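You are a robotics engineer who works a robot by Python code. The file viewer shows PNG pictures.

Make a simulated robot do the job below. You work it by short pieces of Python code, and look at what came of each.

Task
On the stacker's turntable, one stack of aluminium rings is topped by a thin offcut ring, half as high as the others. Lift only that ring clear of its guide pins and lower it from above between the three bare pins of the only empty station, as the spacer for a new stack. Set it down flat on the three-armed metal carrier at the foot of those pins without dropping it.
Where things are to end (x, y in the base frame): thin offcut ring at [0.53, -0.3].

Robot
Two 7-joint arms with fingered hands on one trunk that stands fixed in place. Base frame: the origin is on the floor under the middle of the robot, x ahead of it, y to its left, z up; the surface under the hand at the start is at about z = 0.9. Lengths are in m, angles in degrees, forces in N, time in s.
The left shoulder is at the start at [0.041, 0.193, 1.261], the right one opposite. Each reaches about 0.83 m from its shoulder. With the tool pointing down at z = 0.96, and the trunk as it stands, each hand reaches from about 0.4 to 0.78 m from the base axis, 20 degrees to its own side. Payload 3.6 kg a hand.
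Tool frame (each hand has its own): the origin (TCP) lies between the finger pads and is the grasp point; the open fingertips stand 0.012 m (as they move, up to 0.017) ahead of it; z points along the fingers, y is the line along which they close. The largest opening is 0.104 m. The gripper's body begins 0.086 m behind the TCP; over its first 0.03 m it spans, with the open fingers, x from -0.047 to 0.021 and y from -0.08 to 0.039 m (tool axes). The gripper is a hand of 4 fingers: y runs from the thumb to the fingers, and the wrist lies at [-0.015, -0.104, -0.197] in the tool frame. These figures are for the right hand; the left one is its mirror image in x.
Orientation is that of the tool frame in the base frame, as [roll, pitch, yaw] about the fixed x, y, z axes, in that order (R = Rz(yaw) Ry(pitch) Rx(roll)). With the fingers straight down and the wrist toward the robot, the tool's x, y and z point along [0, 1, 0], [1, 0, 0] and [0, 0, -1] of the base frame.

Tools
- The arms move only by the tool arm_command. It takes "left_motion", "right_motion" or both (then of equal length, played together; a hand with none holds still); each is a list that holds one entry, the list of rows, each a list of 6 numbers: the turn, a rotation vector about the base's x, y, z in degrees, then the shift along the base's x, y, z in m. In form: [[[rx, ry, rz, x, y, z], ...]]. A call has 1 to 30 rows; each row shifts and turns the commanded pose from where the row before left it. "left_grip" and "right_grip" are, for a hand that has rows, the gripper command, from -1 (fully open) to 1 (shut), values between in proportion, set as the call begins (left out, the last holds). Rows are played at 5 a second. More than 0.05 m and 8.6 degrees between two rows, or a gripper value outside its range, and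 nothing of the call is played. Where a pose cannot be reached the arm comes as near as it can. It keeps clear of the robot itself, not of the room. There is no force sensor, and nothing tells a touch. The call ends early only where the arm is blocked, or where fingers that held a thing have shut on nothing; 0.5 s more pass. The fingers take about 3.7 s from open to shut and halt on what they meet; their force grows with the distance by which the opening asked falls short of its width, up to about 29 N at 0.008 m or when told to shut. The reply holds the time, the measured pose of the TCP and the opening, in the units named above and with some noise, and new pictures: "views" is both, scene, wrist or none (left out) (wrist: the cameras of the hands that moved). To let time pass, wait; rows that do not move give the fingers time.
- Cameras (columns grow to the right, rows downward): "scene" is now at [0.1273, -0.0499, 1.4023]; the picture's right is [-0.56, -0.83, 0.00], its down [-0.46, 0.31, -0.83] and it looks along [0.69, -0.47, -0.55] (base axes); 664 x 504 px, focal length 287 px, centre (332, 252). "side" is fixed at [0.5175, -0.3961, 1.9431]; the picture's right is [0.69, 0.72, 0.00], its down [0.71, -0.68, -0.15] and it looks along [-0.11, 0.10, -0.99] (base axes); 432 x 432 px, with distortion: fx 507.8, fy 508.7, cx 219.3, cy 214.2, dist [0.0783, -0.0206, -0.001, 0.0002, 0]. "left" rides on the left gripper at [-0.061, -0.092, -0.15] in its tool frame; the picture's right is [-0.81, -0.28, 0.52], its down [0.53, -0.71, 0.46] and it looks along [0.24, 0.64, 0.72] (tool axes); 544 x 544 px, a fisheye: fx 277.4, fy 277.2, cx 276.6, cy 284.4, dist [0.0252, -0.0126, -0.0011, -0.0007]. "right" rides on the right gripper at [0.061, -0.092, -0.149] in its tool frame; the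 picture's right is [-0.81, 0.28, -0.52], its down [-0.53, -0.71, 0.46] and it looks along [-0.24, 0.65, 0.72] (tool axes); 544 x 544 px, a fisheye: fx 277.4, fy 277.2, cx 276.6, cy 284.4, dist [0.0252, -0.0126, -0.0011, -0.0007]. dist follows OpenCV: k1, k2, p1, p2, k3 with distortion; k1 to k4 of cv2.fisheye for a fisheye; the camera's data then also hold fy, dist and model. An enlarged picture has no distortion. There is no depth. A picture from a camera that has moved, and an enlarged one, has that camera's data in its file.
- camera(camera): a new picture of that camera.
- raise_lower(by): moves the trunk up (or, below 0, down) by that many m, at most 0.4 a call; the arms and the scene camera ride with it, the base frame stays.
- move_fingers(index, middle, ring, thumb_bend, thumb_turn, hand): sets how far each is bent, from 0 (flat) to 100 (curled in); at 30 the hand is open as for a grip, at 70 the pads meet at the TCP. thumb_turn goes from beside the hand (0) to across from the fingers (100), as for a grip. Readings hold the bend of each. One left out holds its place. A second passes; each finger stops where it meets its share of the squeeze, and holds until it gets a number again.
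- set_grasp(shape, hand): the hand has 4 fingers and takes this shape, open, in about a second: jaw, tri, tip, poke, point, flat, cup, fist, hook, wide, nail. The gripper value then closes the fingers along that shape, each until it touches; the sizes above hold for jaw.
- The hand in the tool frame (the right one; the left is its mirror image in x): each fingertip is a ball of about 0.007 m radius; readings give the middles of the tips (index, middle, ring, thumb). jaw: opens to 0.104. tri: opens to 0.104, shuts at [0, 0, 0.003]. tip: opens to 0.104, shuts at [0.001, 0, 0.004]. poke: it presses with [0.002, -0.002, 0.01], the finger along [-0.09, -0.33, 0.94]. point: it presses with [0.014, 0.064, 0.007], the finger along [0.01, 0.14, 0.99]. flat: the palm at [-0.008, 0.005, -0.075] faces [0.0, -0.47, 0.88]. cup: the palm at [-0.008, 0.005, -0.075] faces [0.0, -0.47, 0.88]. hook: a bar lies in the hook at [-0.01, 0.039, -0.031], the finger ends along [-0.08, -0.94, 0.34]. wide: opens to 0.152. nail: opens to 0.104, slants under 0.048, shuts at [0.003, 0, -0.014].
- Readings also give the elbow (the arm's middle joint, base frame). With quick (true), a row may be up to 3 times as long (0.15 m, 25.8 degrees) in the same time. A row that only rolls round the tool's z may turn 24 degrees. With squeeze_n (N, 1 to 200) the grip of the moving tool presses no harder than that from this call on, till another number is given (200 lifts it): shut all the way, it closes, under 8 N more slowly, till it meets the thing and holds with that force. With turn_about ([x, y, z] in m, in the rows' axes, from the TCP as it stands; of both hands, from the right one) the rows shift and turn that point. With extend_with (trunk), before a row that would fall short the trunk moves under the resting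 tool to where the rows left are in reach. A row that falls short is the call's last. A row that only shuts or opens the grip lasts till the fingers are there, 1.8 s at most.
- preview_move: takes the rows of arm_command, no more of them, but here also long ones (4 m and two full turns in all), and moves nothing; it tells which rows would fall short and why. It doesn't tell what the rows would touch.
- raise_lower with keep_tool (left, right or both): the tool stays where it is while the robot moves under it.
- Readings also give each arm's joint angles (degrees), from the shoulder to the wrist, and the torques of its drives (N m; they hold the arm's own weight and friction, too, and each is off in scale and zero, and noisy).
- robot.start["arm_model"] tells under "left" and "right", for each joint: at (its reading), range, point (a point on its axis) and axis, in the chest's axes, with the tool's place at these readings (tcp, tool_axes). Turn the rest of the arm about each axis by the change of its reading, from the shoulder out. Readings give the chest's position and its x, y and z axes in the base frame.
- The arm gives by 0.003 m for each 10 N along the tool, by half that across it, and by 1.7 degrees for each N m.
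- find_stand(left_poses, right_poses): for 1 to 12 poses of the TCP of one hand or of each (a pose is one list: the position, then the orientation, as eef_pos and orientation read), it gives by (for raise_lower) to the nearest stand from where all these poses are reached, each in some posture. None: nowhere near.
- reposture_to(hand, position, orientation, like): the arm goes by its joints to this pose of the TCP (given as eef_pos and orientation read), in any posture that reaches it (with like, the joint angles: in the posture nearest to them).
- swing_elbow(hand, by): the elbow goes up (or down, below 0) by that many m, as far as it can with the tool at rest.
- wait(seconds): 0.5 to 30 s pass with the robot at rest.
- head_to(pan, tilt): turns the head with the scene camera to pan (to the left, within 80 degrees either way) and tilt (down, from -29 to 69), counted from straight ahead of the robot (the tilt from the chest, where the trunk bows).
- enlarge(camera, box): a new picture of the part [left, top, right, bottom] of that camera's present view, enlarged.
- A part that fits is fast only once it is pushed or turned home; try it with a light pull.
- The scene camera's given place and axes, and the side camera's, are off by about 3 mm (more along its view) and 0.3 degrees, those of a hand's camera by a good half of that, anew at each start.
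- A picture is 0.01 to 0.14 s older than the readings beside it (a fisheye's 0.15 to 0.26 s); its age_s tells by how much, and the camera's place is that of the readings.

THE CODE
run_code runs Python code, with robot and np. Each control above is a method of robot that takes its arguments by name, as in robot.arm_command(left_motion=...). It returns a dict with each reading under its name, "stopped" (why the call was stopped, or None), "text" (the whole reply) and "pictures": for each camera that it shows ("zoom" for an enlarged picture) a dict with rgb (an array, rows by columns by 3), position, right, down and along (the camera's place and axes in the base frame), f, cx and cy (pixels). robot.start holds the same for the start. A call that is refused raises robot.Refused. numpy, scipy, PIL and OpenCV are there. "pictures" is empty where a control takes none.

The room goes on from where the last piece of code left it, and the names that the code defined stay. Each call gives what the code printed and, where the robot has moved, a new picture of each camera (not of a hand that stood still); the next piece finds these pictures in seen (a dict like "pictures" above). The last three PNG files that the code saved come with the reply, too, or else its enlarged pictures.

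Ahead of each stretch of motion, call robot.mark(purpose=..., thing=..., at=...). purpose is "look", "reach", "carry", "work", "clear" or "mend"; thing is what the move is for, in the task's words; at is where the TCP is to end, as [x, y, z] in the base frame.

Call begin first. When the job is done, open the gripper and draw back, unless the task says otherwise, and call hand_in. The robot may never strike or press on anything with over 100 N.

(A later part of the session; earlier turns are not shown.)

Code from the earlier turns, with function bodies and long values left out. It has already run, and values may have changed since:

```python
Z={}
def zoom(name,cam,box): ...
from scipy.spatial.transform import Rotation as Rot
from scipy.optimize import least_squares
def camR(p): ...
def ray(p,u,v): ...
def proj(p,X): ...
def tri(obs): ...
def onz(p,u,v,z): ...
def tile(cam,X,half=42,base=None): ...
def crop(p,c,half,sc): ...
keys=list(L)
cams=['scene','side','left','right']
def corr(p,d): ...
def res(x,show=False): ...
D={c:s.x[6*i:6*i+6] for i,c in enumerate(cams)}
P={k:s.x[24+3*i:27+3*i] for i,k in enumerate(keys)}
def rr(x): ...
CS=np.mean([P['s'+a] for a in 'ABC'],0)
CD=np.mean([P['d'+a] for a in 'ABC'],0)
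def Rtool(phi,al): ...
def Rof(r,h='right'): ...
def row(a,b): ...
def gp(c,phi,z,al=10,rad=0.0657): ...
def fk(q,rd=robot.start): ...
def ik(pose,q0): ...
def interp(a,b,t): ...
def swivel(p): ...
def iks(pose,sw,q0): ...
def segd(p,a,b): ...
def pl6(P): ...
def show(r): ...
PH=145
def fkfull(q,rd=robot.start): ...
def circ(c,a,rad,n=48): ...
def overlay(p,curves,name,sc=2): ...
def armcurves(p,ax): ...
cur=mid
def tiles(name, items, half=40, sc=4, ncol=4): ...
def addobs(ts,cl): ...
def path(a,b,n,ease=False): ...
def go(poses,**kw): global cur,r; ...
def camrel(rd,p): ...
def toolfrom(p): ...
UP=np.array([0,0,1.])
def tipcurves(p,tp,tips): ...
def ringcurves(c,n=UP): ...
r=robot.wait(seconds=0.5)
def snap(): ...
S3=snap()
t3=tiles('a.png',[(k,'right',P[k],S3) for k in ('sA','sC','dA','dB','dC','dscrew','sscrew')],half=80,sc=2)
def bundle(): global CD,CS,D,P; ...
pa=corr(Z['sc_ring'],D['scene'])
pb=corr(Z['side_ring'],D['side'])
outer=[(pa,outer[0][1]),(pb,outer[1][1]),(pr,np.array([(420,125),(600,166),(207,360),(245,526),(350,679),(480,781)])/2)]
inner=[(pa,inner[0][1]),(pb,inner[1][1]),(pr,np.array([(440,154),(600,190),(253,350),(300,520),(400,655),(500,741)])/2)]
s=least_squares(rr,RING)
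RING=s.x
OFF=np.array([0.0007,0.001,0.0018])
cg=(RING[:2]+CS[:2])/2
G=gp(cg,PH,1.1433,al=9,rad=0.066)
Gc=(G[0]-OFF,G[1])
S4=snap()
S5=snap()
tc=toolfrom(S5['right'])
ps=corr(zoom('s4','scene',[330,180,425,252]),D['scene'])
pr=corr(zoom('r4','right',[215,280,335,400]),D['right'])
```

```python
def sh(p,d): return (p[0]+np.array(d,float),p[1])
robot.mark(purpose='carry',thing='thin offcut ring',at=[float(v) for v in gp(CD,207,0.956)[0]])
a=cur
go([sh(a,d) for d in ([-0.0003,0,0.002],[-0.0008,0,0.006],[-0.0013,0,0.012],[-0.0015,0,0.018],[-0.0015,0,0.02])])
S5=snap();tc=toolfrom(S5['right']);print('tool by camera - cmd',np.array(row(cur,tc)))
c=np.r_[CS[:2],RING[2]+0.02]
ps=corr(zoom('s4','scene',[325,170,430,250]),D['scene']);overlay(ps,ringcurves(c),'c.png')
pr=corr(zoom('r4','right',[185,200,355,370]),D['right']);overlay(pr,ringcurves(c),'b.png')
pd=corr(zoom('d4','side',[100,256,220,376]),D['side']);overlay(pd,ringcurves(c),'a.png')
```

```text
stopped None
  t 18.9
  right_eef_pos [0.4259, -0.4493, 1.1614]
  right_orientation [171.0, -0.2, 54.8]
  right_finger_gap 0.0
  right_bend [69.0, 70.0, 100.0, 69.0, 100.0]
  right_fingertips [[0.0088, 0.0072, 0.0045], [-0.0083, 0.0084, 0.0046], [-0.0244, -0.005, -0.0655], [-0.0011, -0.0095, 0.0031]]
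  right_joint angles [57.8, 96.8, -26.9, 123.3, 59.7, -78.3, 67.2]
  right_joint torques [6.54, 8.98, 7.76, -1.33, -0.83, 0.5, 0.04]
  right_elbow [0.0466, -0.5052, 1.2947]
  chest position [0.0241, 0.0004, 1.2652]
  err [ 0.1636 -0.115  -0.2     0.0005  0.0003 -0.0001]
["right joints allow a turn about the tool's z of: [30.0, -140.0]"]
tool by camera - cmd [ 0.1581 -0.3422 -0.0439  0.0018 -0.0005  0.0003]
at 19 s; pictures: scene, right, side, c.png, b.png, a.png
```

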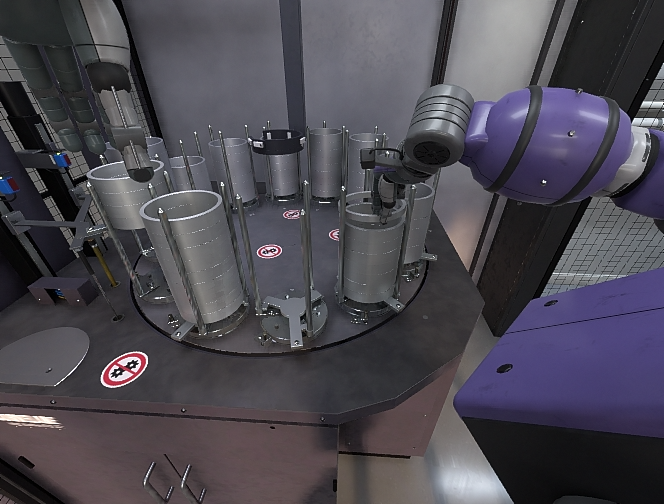

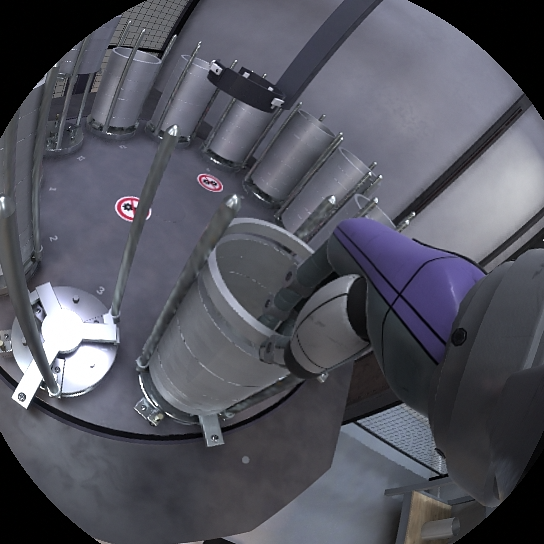

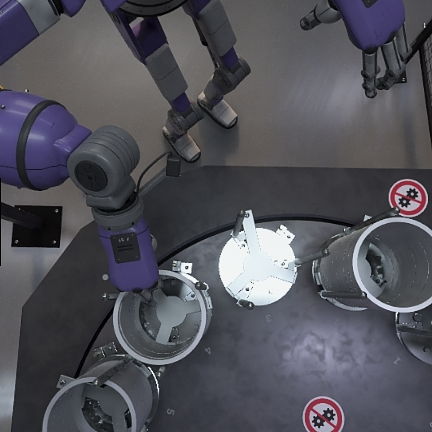

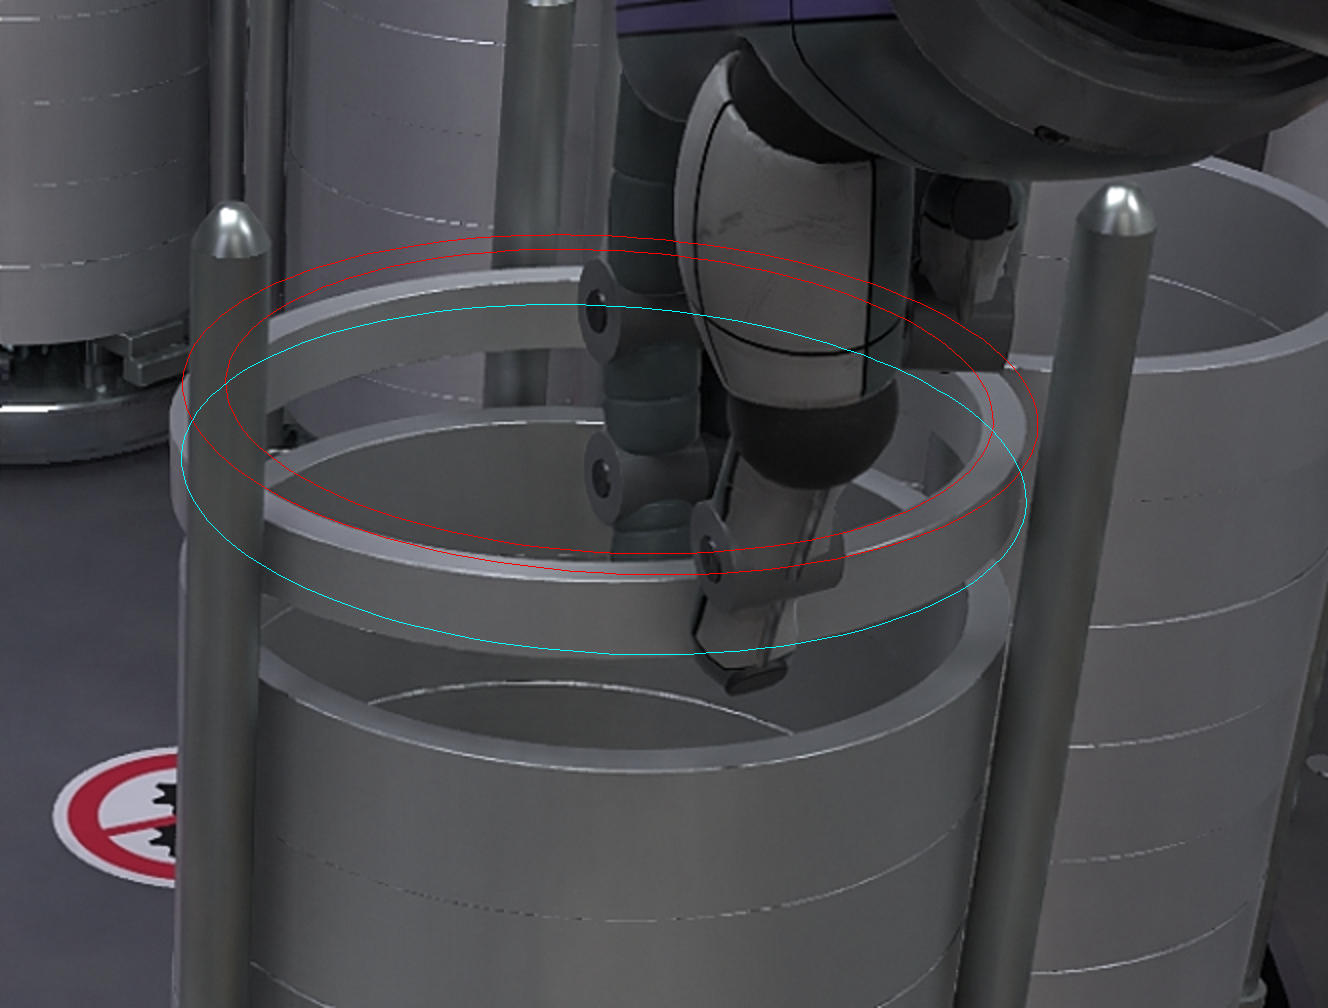

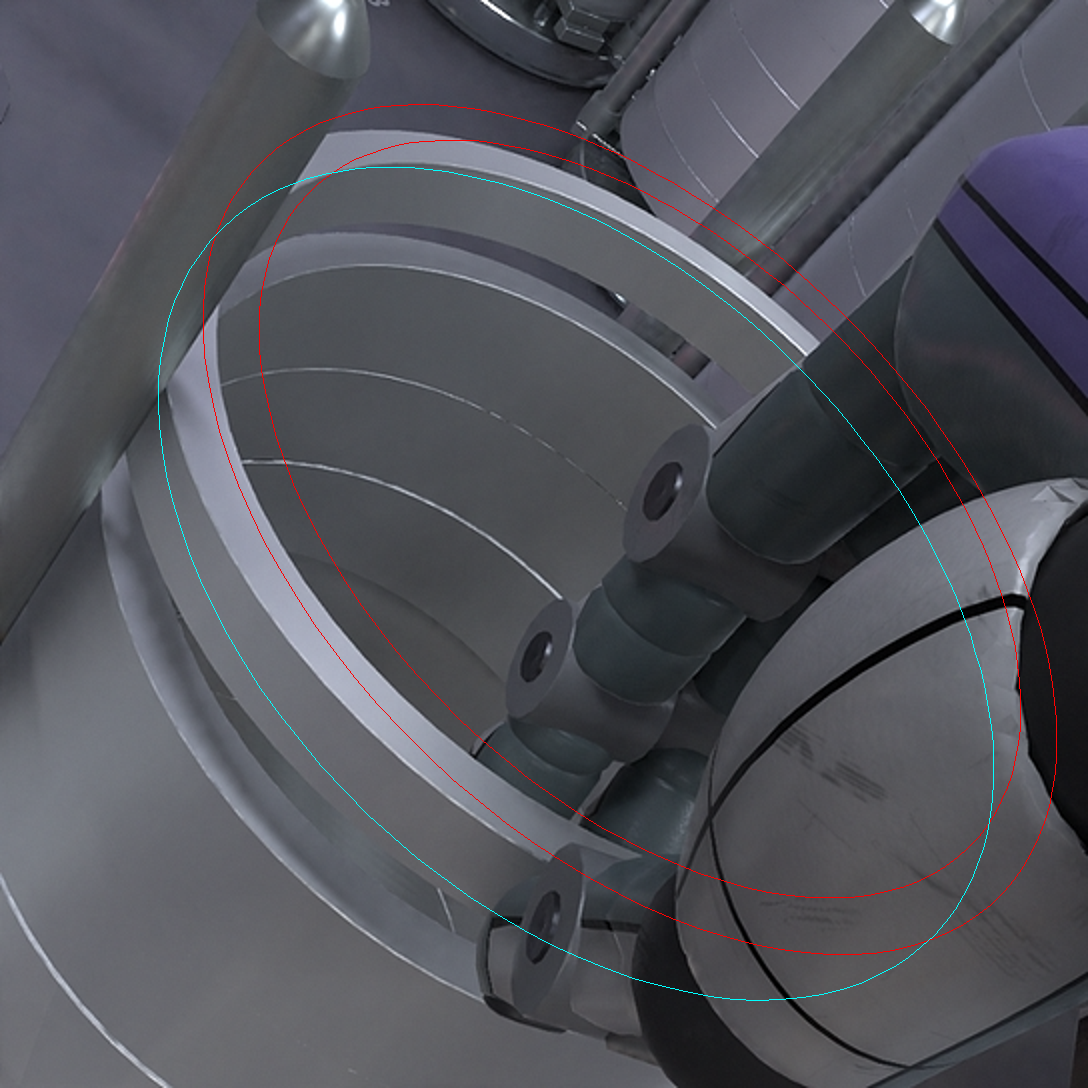

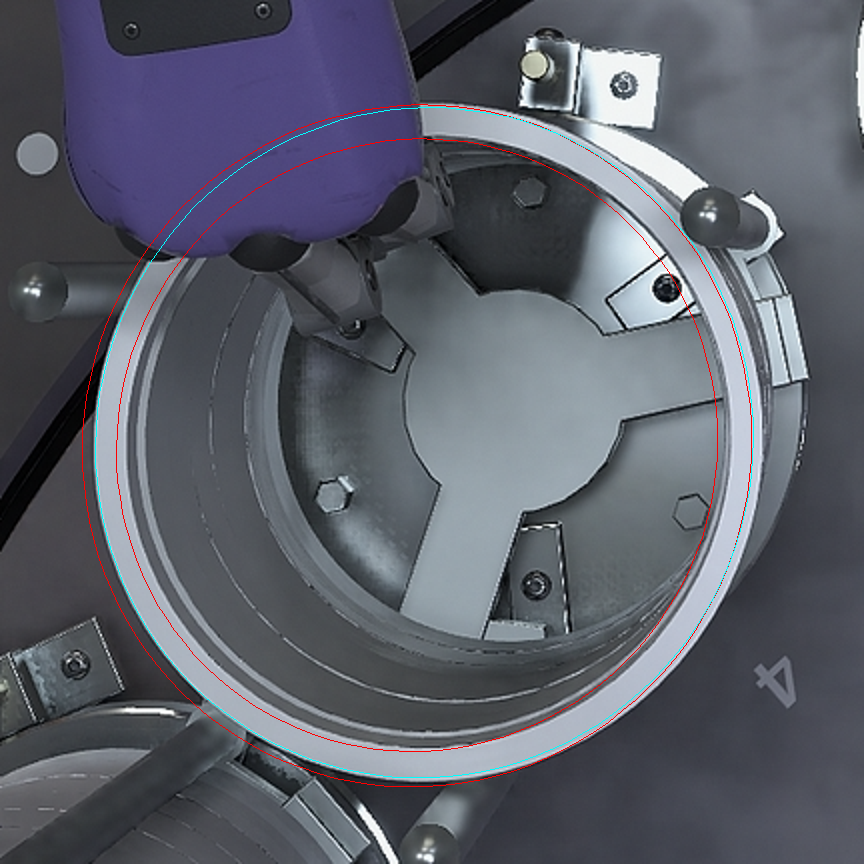

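```python
a=cur
dz=np.cumsum([0.005,0.010,0.013,0.014,0.014,0.014,0.012,0.008,0.003])
go([sh(a,[-0.001*min(1,(i+1)/2),-0.0012*min(1,(i+1)/2),d]) for i,d in enumerate(dz)]+[sh(a,[-0.001,-0.0012,dz[-1]])])
S6=snap();tc=toolfrom(S6['right']);print('tool by camera - cmd',np.array(row(cur,tc)))
from scipy.ndimage import map_coordinates,gaussian_filter
def boxfor(base,cam,c,n,m=6):
    uv=proj(corr(base[cam],D[cam]),np.r_[circ(c,n,0.075),circ(c-0.014*n,n,0.075)]);H,W=base[cam]['rgb'].shape[:2]
    return [int(max(0,uv[:,0].min()-m)),int(max(0,uv[:,1].min()-m)),int(min(W,uv[:,0].max()+m)),int(min(H,uv[:,1].max()+m))]
def ringviews(base,c,n): return {cam:corr(zoom('t',cam,boxfor(base,cam,c,n)),D[cam]) for cam in ('scene','right','side')}
c=np.r_[CS[:2],RING[2]+0.02+dz[-1]-0.004];n=UP+np.tan(np.radians(2.5))*Rtool(PH,0)[:,1];n/=np.linalg.norm(n)
V=ringviews(S6,c,n)
for cam,f in zip(V,'abc'): overlay(V[cam],ringcurves(c,n),f+'.png')
```

```text
stopped None
  t 21.0
  right_eef_pos [0.4249, -0.4519, 1.2558]
  right_orientation [171.1, -0.2, 54.8]
  right_finger_gap 0.0
  right_bend [68.0, 69.0, 100.0, 69.0, 100.0]
  right_fingertips [[0.0097, 0.007, 0.0055], [-0.0083, 0.0084, 0.0046], [-0.0248, -0.0044, -0.0664], [0.0, -0.0093, 0.0038]]
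  right_joint angles [74.5, 78.0, -15.4, 115.3, 57.7, -106.5, 49.8]
  right_joint torques [8.09, 6.5, 5.95, -0.28, -0.84, 0.68, 0.07]
  right_elbow [0.1188, -0.4945, 1.245]
  chest position [0.0241, 0.0005, 1.2652]
  err [ 0.2211 -0.0332 -0.1998  0.0005 -0.0011  0.0013]
["right joints allow a turn about the tool's z of: [10.0, -110.0]"]
tool by camera - cmd [ 0.1018 -0.3058  0.0003  0.0011 -0.0007  0.0012]
at 21 s; pictures: scene, right, side, a.png, b.png, c.png
```

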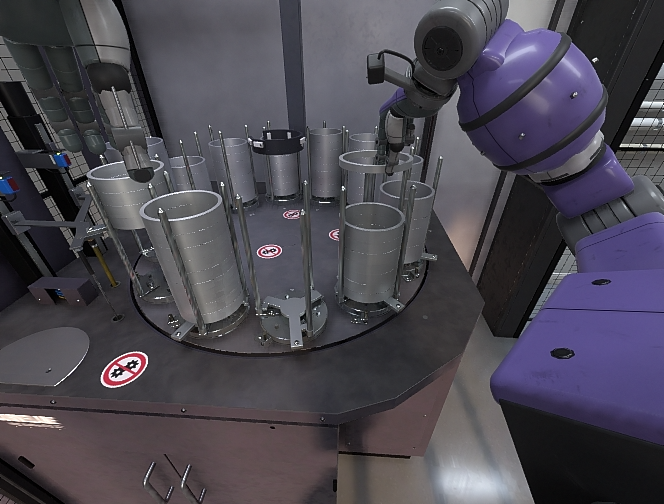

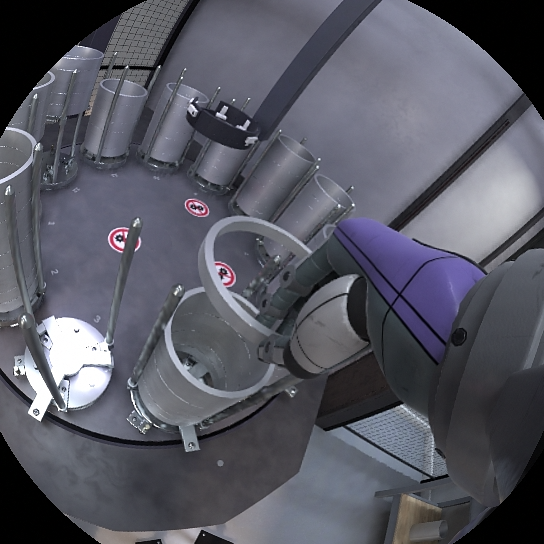

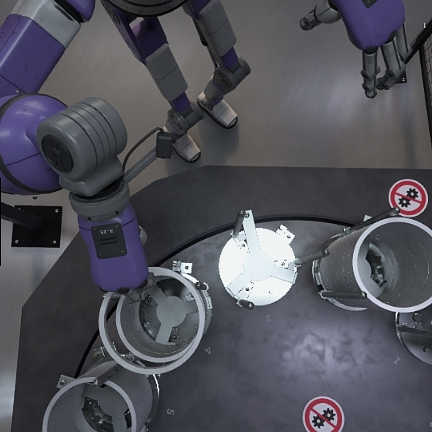

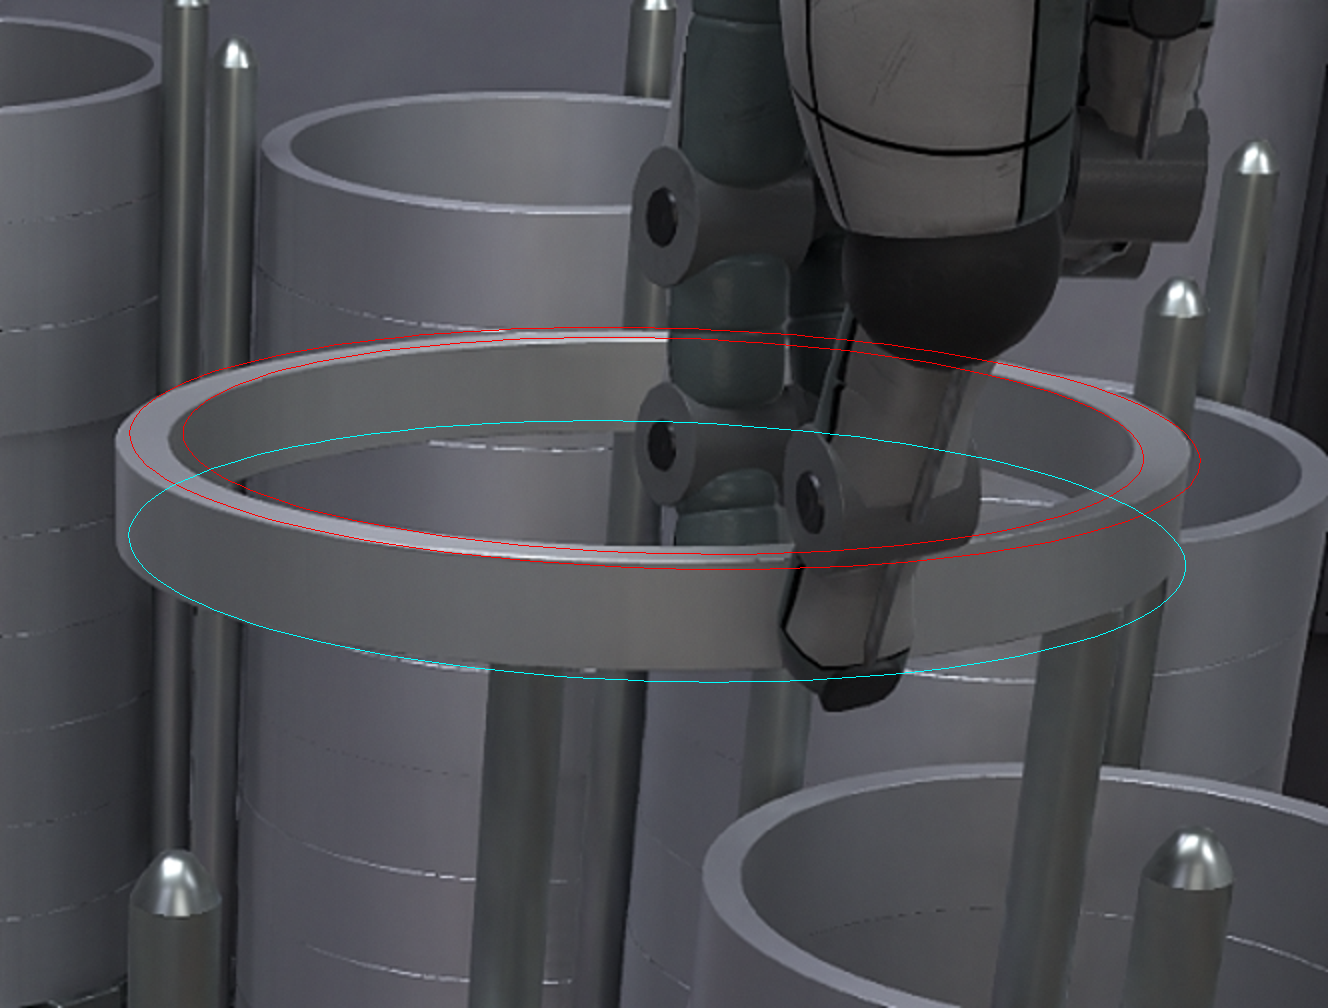

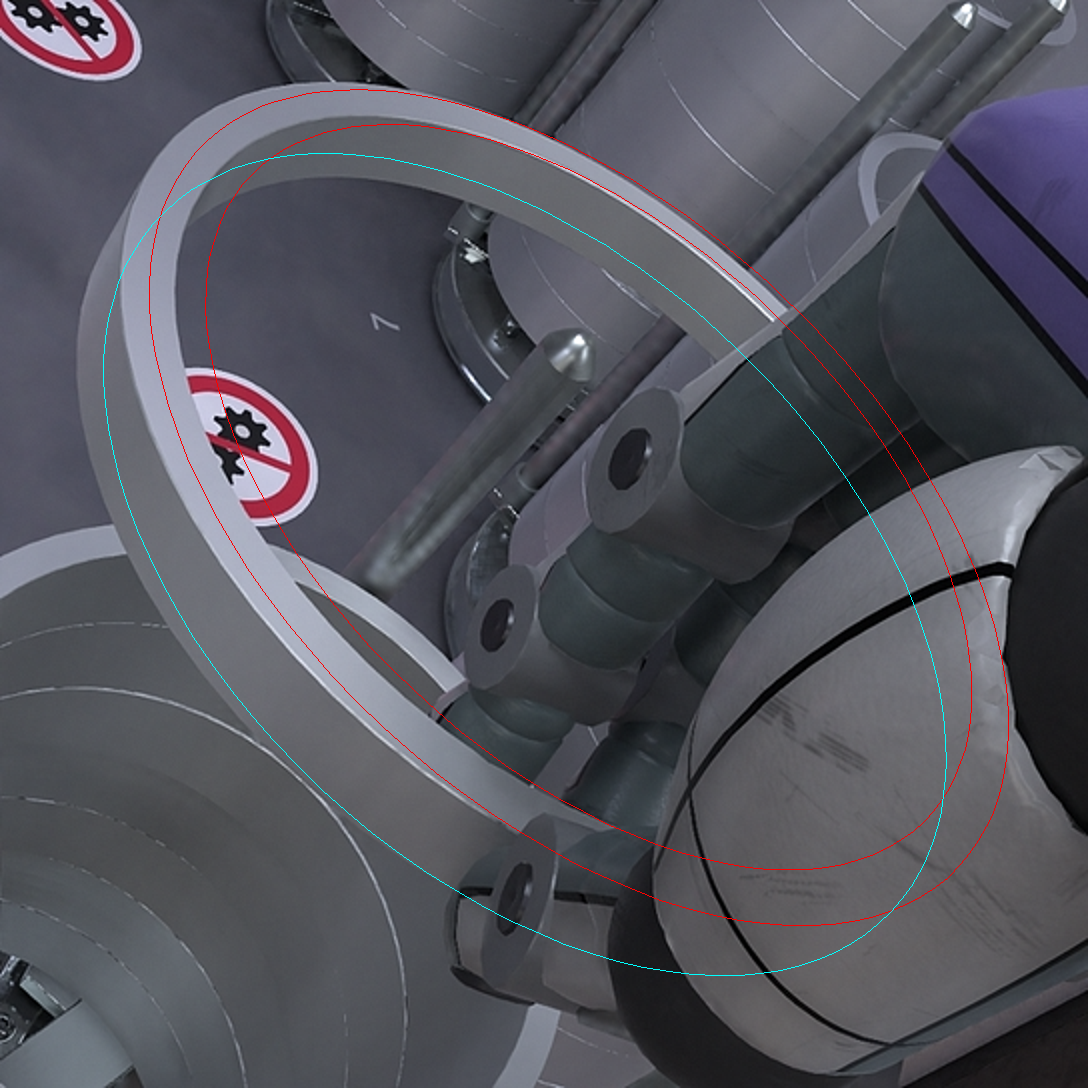

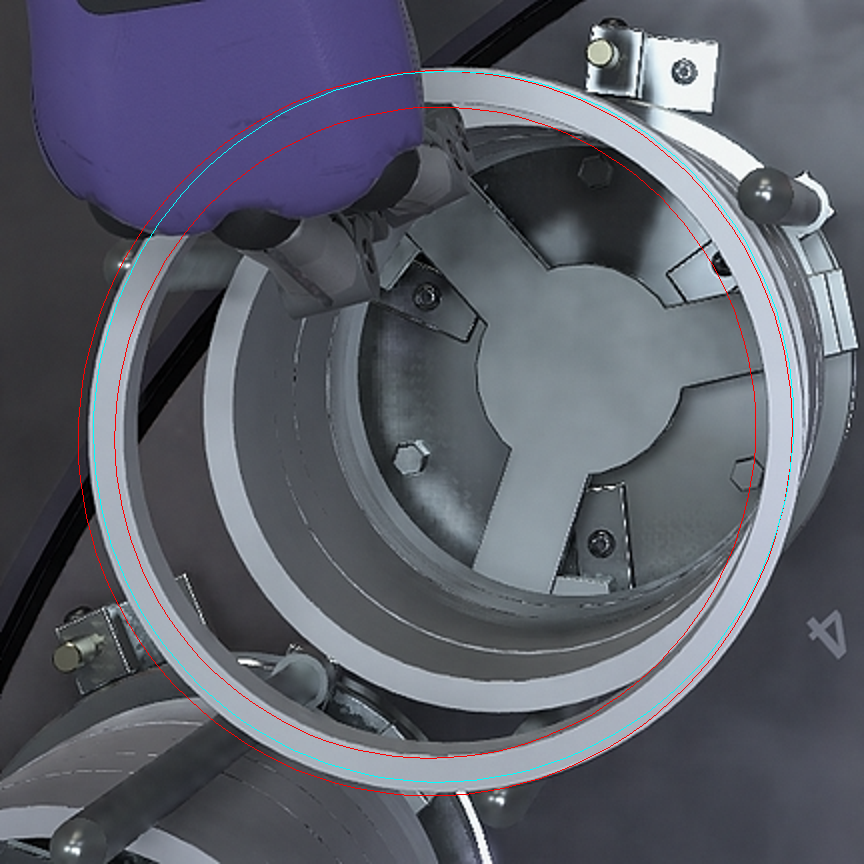

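```python
from scipy.spatial import cKDTree
def curved(p,c,n,rad,pts):
    uv=proj(p,circ(c,n,rad,1500));_,i=cKDTree(uv[:-1]).query(pts);t=uv[i+1]-uv[i];t/=np.linalg.norm(t,axis=1)[:,None]
    e=pts-uv[i];return (e[:,0]*t[:,1]-e[:,1]*t[:,0])*((c-p['position'])@p['along'])/p['f']*1000
def nrm(x): v=np.r_[x[3:5],1];return v/np.linalg.norm(v)
def fitring(data,c,n):
    f=lambda x:np.concatenate([curved(p,x[:3],nrm(x),RING[3] if k=='o' else RING[4],np.array(pts)/2) for p,k,pts in data])
    s=least_squares(f,np.r_[c,n[:2]/n[2]],diff_step=None,x_scale=[1e-3]*3+[1e-2]*2);print('fit',s.x,'rms',np.sqrt(np.mean(s.fun**2)).round(2),np.abs(s.fun).max().round(2));return s.x[:3],nrm(s.x)
c,n=fitring([(V['scene'],'o',[(116,440),(300,357),(600,331),(1100,388),(1190,452),(1050,525),(700,562),(400,545),(200,497)]),
 (V['scene'],'i',[(168,437),(600,342),(1134,450),(700,547),(400,529)]),
 (V['side'],'o',[(89,430),(440,791),(803,430),(450,67)]),(V['side'],'i',[(125,430),(440,755),(766,430),(450,103)])],c,n)
c_t=cur[1].T@(c-cur[0]);n_t=cur[1].T@n;print(c_t,n_t,'tilt in hand axes',np.degrees(Rtool(PH,0).T@n)[:2])
def ringpose(cw,phi,c_t,n_t):
    R=Rtool(phi,9);nn=R@n_t;ax=np.cross(nn,UP);R=Rot.from_rotvec(ax/np.linalg.norm(ax)*np.arcsin(np.linalg.norm(ax))).as_matrix()@R
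    return (np.array(cw)-R@c_t,R)
PHD=207
Dp=ringpose([CD[0],CD[1],1.245],PHD,c_t,n_t);print(pl6(Dp))
R0=Rtool(PHD,0);print({k:(R0.T@(P[k]-Dp[0]))[:2].round(4) for k in ('dA','dB','sA')},'hand edges',[(R0.T@Dp[1]@np.array(v))[:2] for v in ([0.024,0.02,-0.09],[-0.047,0,-0.13])])
def carrypath(N=18):
    out=[];cw1=np.array([CD[0],CD[1],1.245])
    for t in np.linspace(0,1,N+1)[1:]:
        s_=0.5-0.5*np.cos(np.pi*t);R=interp(cur,Dp,s_)[1];cw=c+(cw1-c)*s_;cw[2]=c[2]+0.008*np.sin(np.pi*t)+(cw1[2]-c[2])*max(0,(t-0.7)/0.3)
        out.append((cw-R@c_t,R))
    return out
ps=carrypath();rows=np.array([row(a,b) for a,b in zip([cur]+ps[:-1],ps)]);print(np.linalg.norm(rows[:,:3],axis=1).max(),np.linalg.norm(rows[:,3:],axis=1).max())
for i in (3,6,9,12,17):
    print(i,[fk(iks(ps[i],sw,np.array(sd0,float))[0])[0][3][0].round(3) for sw,sd0 in ((58,r['right_joint angles']),(90,[30,105,10,112,90,-70,30]),(115,[25,122,0,112,110,-50,30]))])
```

```text
fit [ 0.4822 -0.4837  1.2554  0.0526 -0.025 ] rms 0.24 0.62
[0.0062 0.0655 0.0094] [ 0.0097  0.2128 -0.977 ] tilt in hand axes [0.5523 3.2853]
[0.4789048421190064, -0.33866900010513334, 1.240214129934319, 167.71270578120752, -0.5551067049099628, 117.01592887014864]
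{'dA': array([0.0514, 0.0034]), 'dB': array([-0.0707,  0.0582]), 'sA': array([-0.0681, -0.0208])} hand edges [array([0.0231, 0.0004]), array([-0.0482, -0.0277])]
5.390096338175602 0.010734470831589104
3 [np.float64(0.111), np.float64(0.041), np.float64(0.016)]
6 [np.float64(0.105), np.float64(0.035), np.float64(0.012)]
9 [np.float64(0.108), np.float64(0.043), np.float64(0.021)]
12 [np.float64(0.123), np.float64(0.063), np.float64(0.045)]
17 [np.float64(0.14), np.float64(0.087), np.float64(0.072)]
at 21 s; pictures: none, as the robot has not moved
```

```python
PHD=204
Dp=ringpose([CD[0],CD[1],1.242],PHD,c_t,n_t)
ps=[];cw1=np.array([CD[0],CD[1],1.242]);N=18
for t in np.linspace(0,1,N+1)[1:]:
    s_=0.5-0.5*np.cos(np.pi*t);R=interp(cur,Dp,s_)[1];cw=c+(cw1-c)*s_;u=np.clip((t-0.6)/0.4,0,1)
    cw[2]=c[2]+0.004*np.sin(np.pi*t)**2+(cw1[2]-c[2])*(0.5-0.5*np.cos(np.pi*u));cw[0]+=0.018*np.sin(np.pi*s_)
    ps.append((cw-R@c_t,R))
ps+=[ps[-1]]
pv=robot.preview_move(right_motion=[[row(a,b) for a,b in zip([cur]+ps[:-1],ps)]]);print(pv['text'])
if 'every row is in reach' in pv['text']:
    robot.mark(purpose='carry',thing='thin offcut ring',at=[float(Dp[0][0]),float(Dp[0][1]),0.955])
    go(ps)
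    S7=snap();tc=toolfrom(S7['right']);print('tool by camera - cmd',np.array(row(cur,tc)))
    c=cur[0]+cur[1]@c_t;n=cur[1]@n_t
    V=ringviews(S7,c,n)
    pinc=[(circ(P[k],UP,0.0059),'lime') for k in keys[:6]]
    for cam,f in zip(V,'abc'): overlay(V[cam],ringcurves(c,n)+pinc[3:],f+'.png')
```

```text
every row is in reach
right fingertips at the last pose, as now bent (base frame): [[0.48, -0.323, 1.234], [0.488, -0.34, 1.235], [0.471, -0.366, 1.301], [0.47, -0.339, 1.233]]
  stopped None
  t 24.9
  right_eef_pos [0.4769, -0.3361, 1.2368]
  right_orientation [167.5, -0.8, 114.2]
  right_finger_gap 0.0
  right_bend [68.0, 70.0, 100.0, 69.0, 100.0]
  right_fingertips [[0.0097, 0.007, 0.0055], [-0.0083, 0.0084, 0.0046], [-0.0248, -0.0044, -0.0664], [0.0, -0.0093, 0.0038]]
  right_joint angles [69.7, 67.8, -10.8, 106.3, 85.0, -85.2, 2.8]
  right_joint torques [9.93, 7.56, 6.79, 0.54, 0.01, 1.17, 0.04]
  right_elbow [0.1549, -0.4775, 1.2062]
  chest position [0.024, 0.0005, 1.2655]
  err [ 0.3104 -0.0941  0.1816 -0.0002 -0.0004 -0.0004]
["right joints allow a turn about the tool's z of: [180.0, -140.0]"]
tool by camera - cmd [ 0.3315 -0.1172  0.3234 -0.0003  0.0004  0.0009]
at 25 s; pictures: scene, right, side, a.png, b.png, c.png
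```

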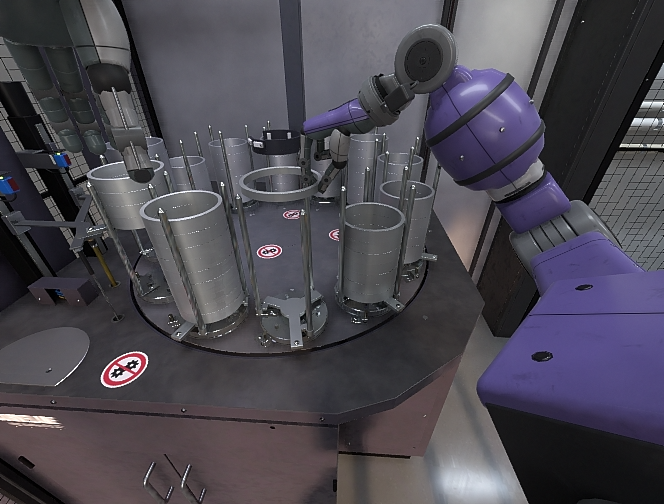

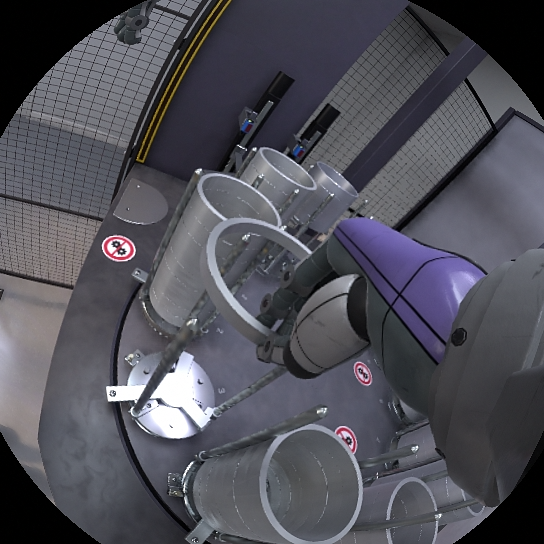

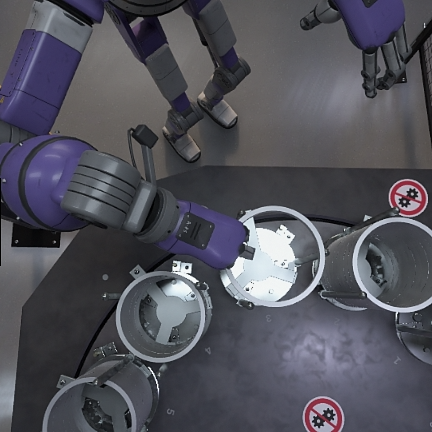

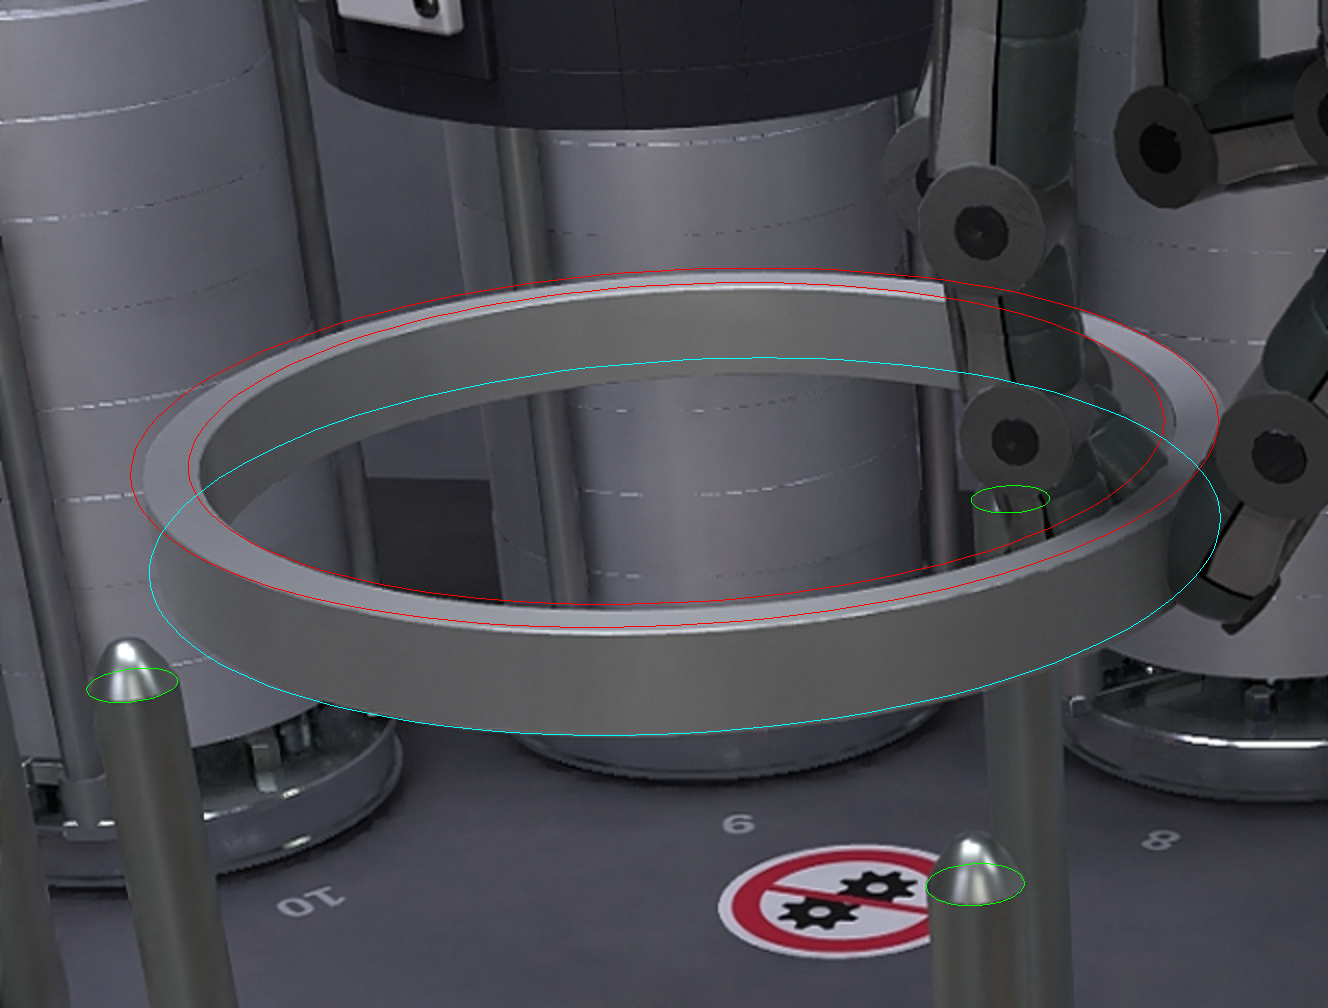

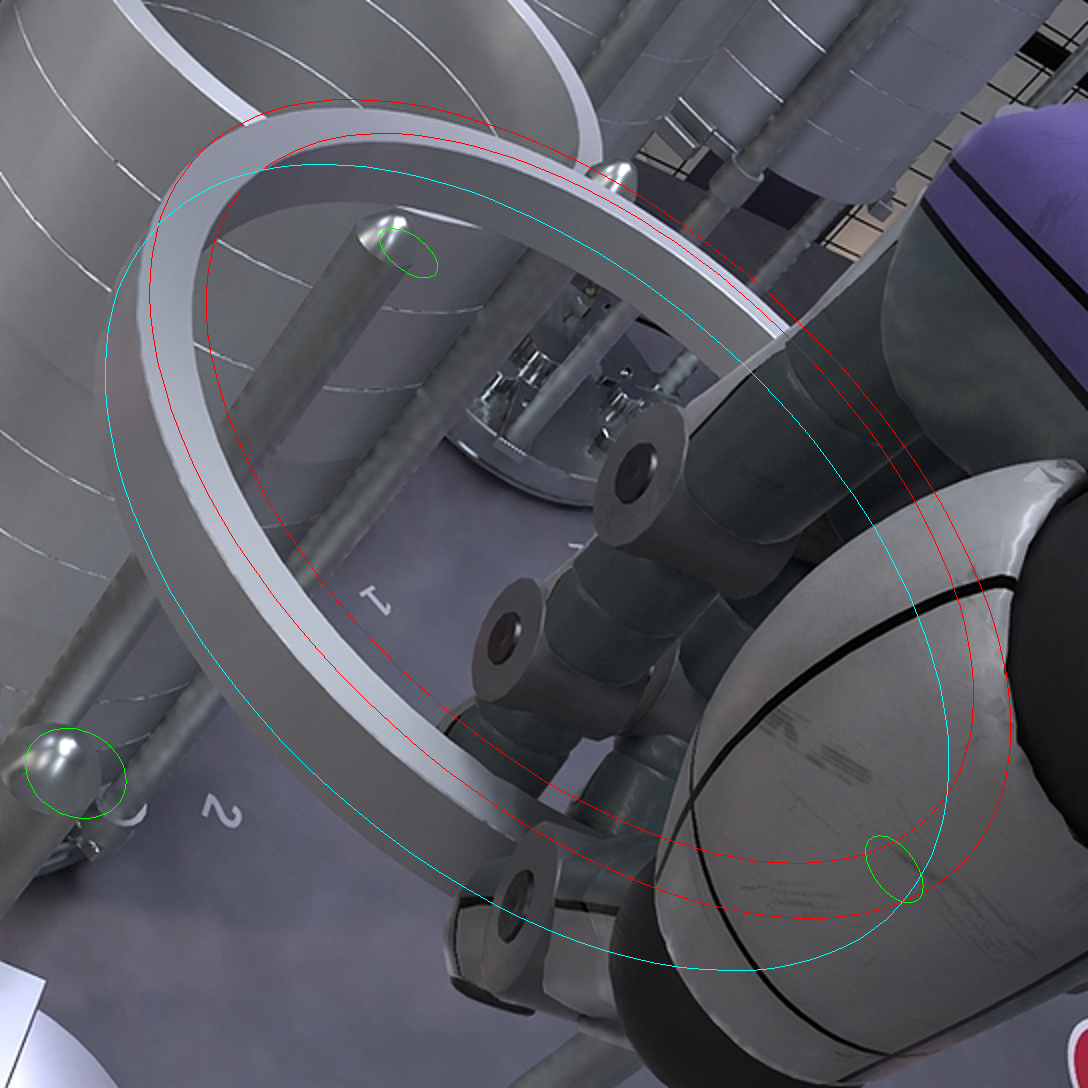

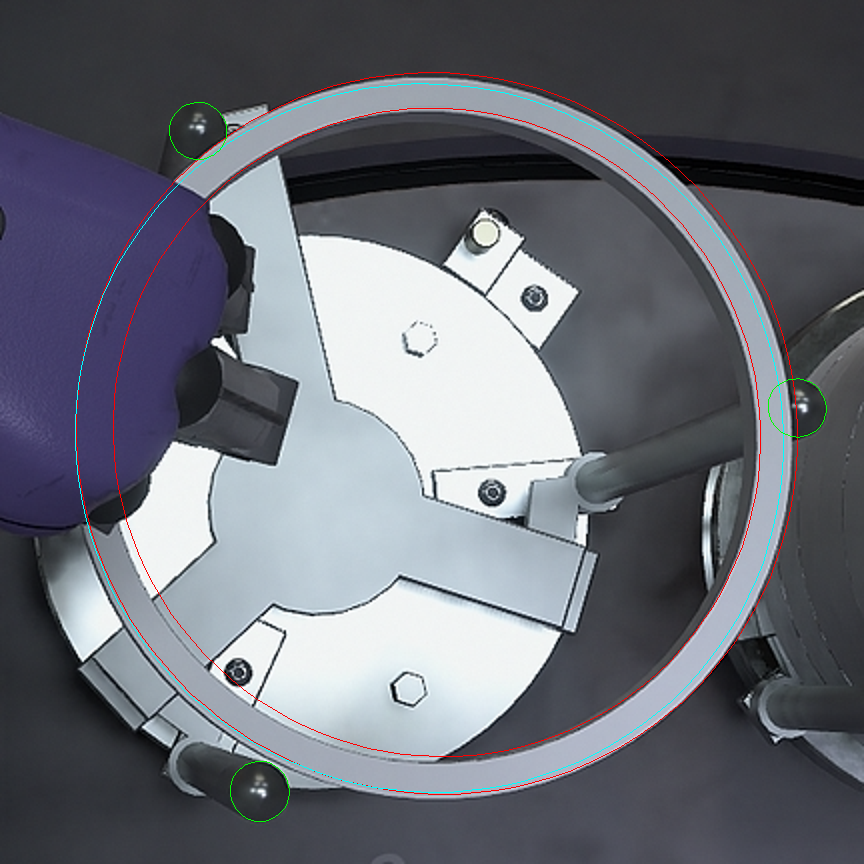

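```python
RING[3]=0.0692;RING[4]=0.0626
c,n=fitring([(V['scene'],'o',[(143,478),(400,317),(740,273),(1100,319),(1220,422),(1000,579),(620,634),(300,601)]),
 (V['scene'],'i',[(199,472),(740,289),(1174,420),(620,610),(400,594)]),
 (V['side'],'o',[(435,77),(435,799),(791,435),(175,181),(690,185)]),(V['side'],'i',[(435,112),(435,763),(756,435)])],c,n)
print('off centre',c[:2]-CD[:2])
dxy=CD[:2]-c[:2]
a=cur
dz=np.cumsum([0.002,0.004,0.005,0.006,0.006,0.007,0.008,0.010,0.012,0.012,0.010,0.006,0.002])
ps=[sh(a,[*(dxy*min(1,(i+1)/2)),-d]) for i,d in enumerate(dz)]
go(ps)
S8=snap();tc=toolfrom(S8['right']);print('tool by camera - cmd',np.array(row(cur,tc)))
c=np.r_[CD[:2],c[2]-dz[-1]]
V=ringviews(S8,c,n)
for cam,f in zip(('scene','side'),'ac'): overlay(V[cam],ringcurves(c,n)+pinc[3:],f+'.png')
overlay(zoom('t','side',[130,160,340,370]),[],'b.png')
```

```text
fit [ 0.5349 -0.3041  1.2411  0.0025  0.0049] rms 0.37 1.02
off centre [-0.0001 -0.0009]
  stopped None
  t 27.9
  right_eef_pos [0.4755, -0.3352, 1.1488]
  right_orientation [167.6, -0.8, 114.2]
  right_finger_gap 0.0
  right_bend [68.0, 70.0, 100.0, 69.0, 100.0]
  right_fingertips [[0.0092, 0.0069, 0.0044], [-0.0086, 0.0074, 0.0027], [-0.0248, -0.0044, -0.0664], [0.0, -0.0093, 0.0038]]
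  right_joint angles [42.0, 71.7, -0.2, 112.3, 83.1, -69.3, 0.4]
  right_joint torques [9.14, 10.76, 7.29, 0.27, -0.43, 0.97, 0.09]
  right_elbow [0.1094, -0.4928, 1.1835]
  chest position [0.0237, 0.0007, 1.2655]
  err [ 0.2696 -0.0028  0.1827 -0.0017 -0.0004  0.0016]
["right joints allow a turn about the tool's z of: [160.0, -170.0]"]
tool by camera - cmd [ 0.314  -0.2183  0.4285 -0.0007 -0.0005  0.0014]
at 28 s; pictures: scene, right, side, a.png, c.png, b.png
```

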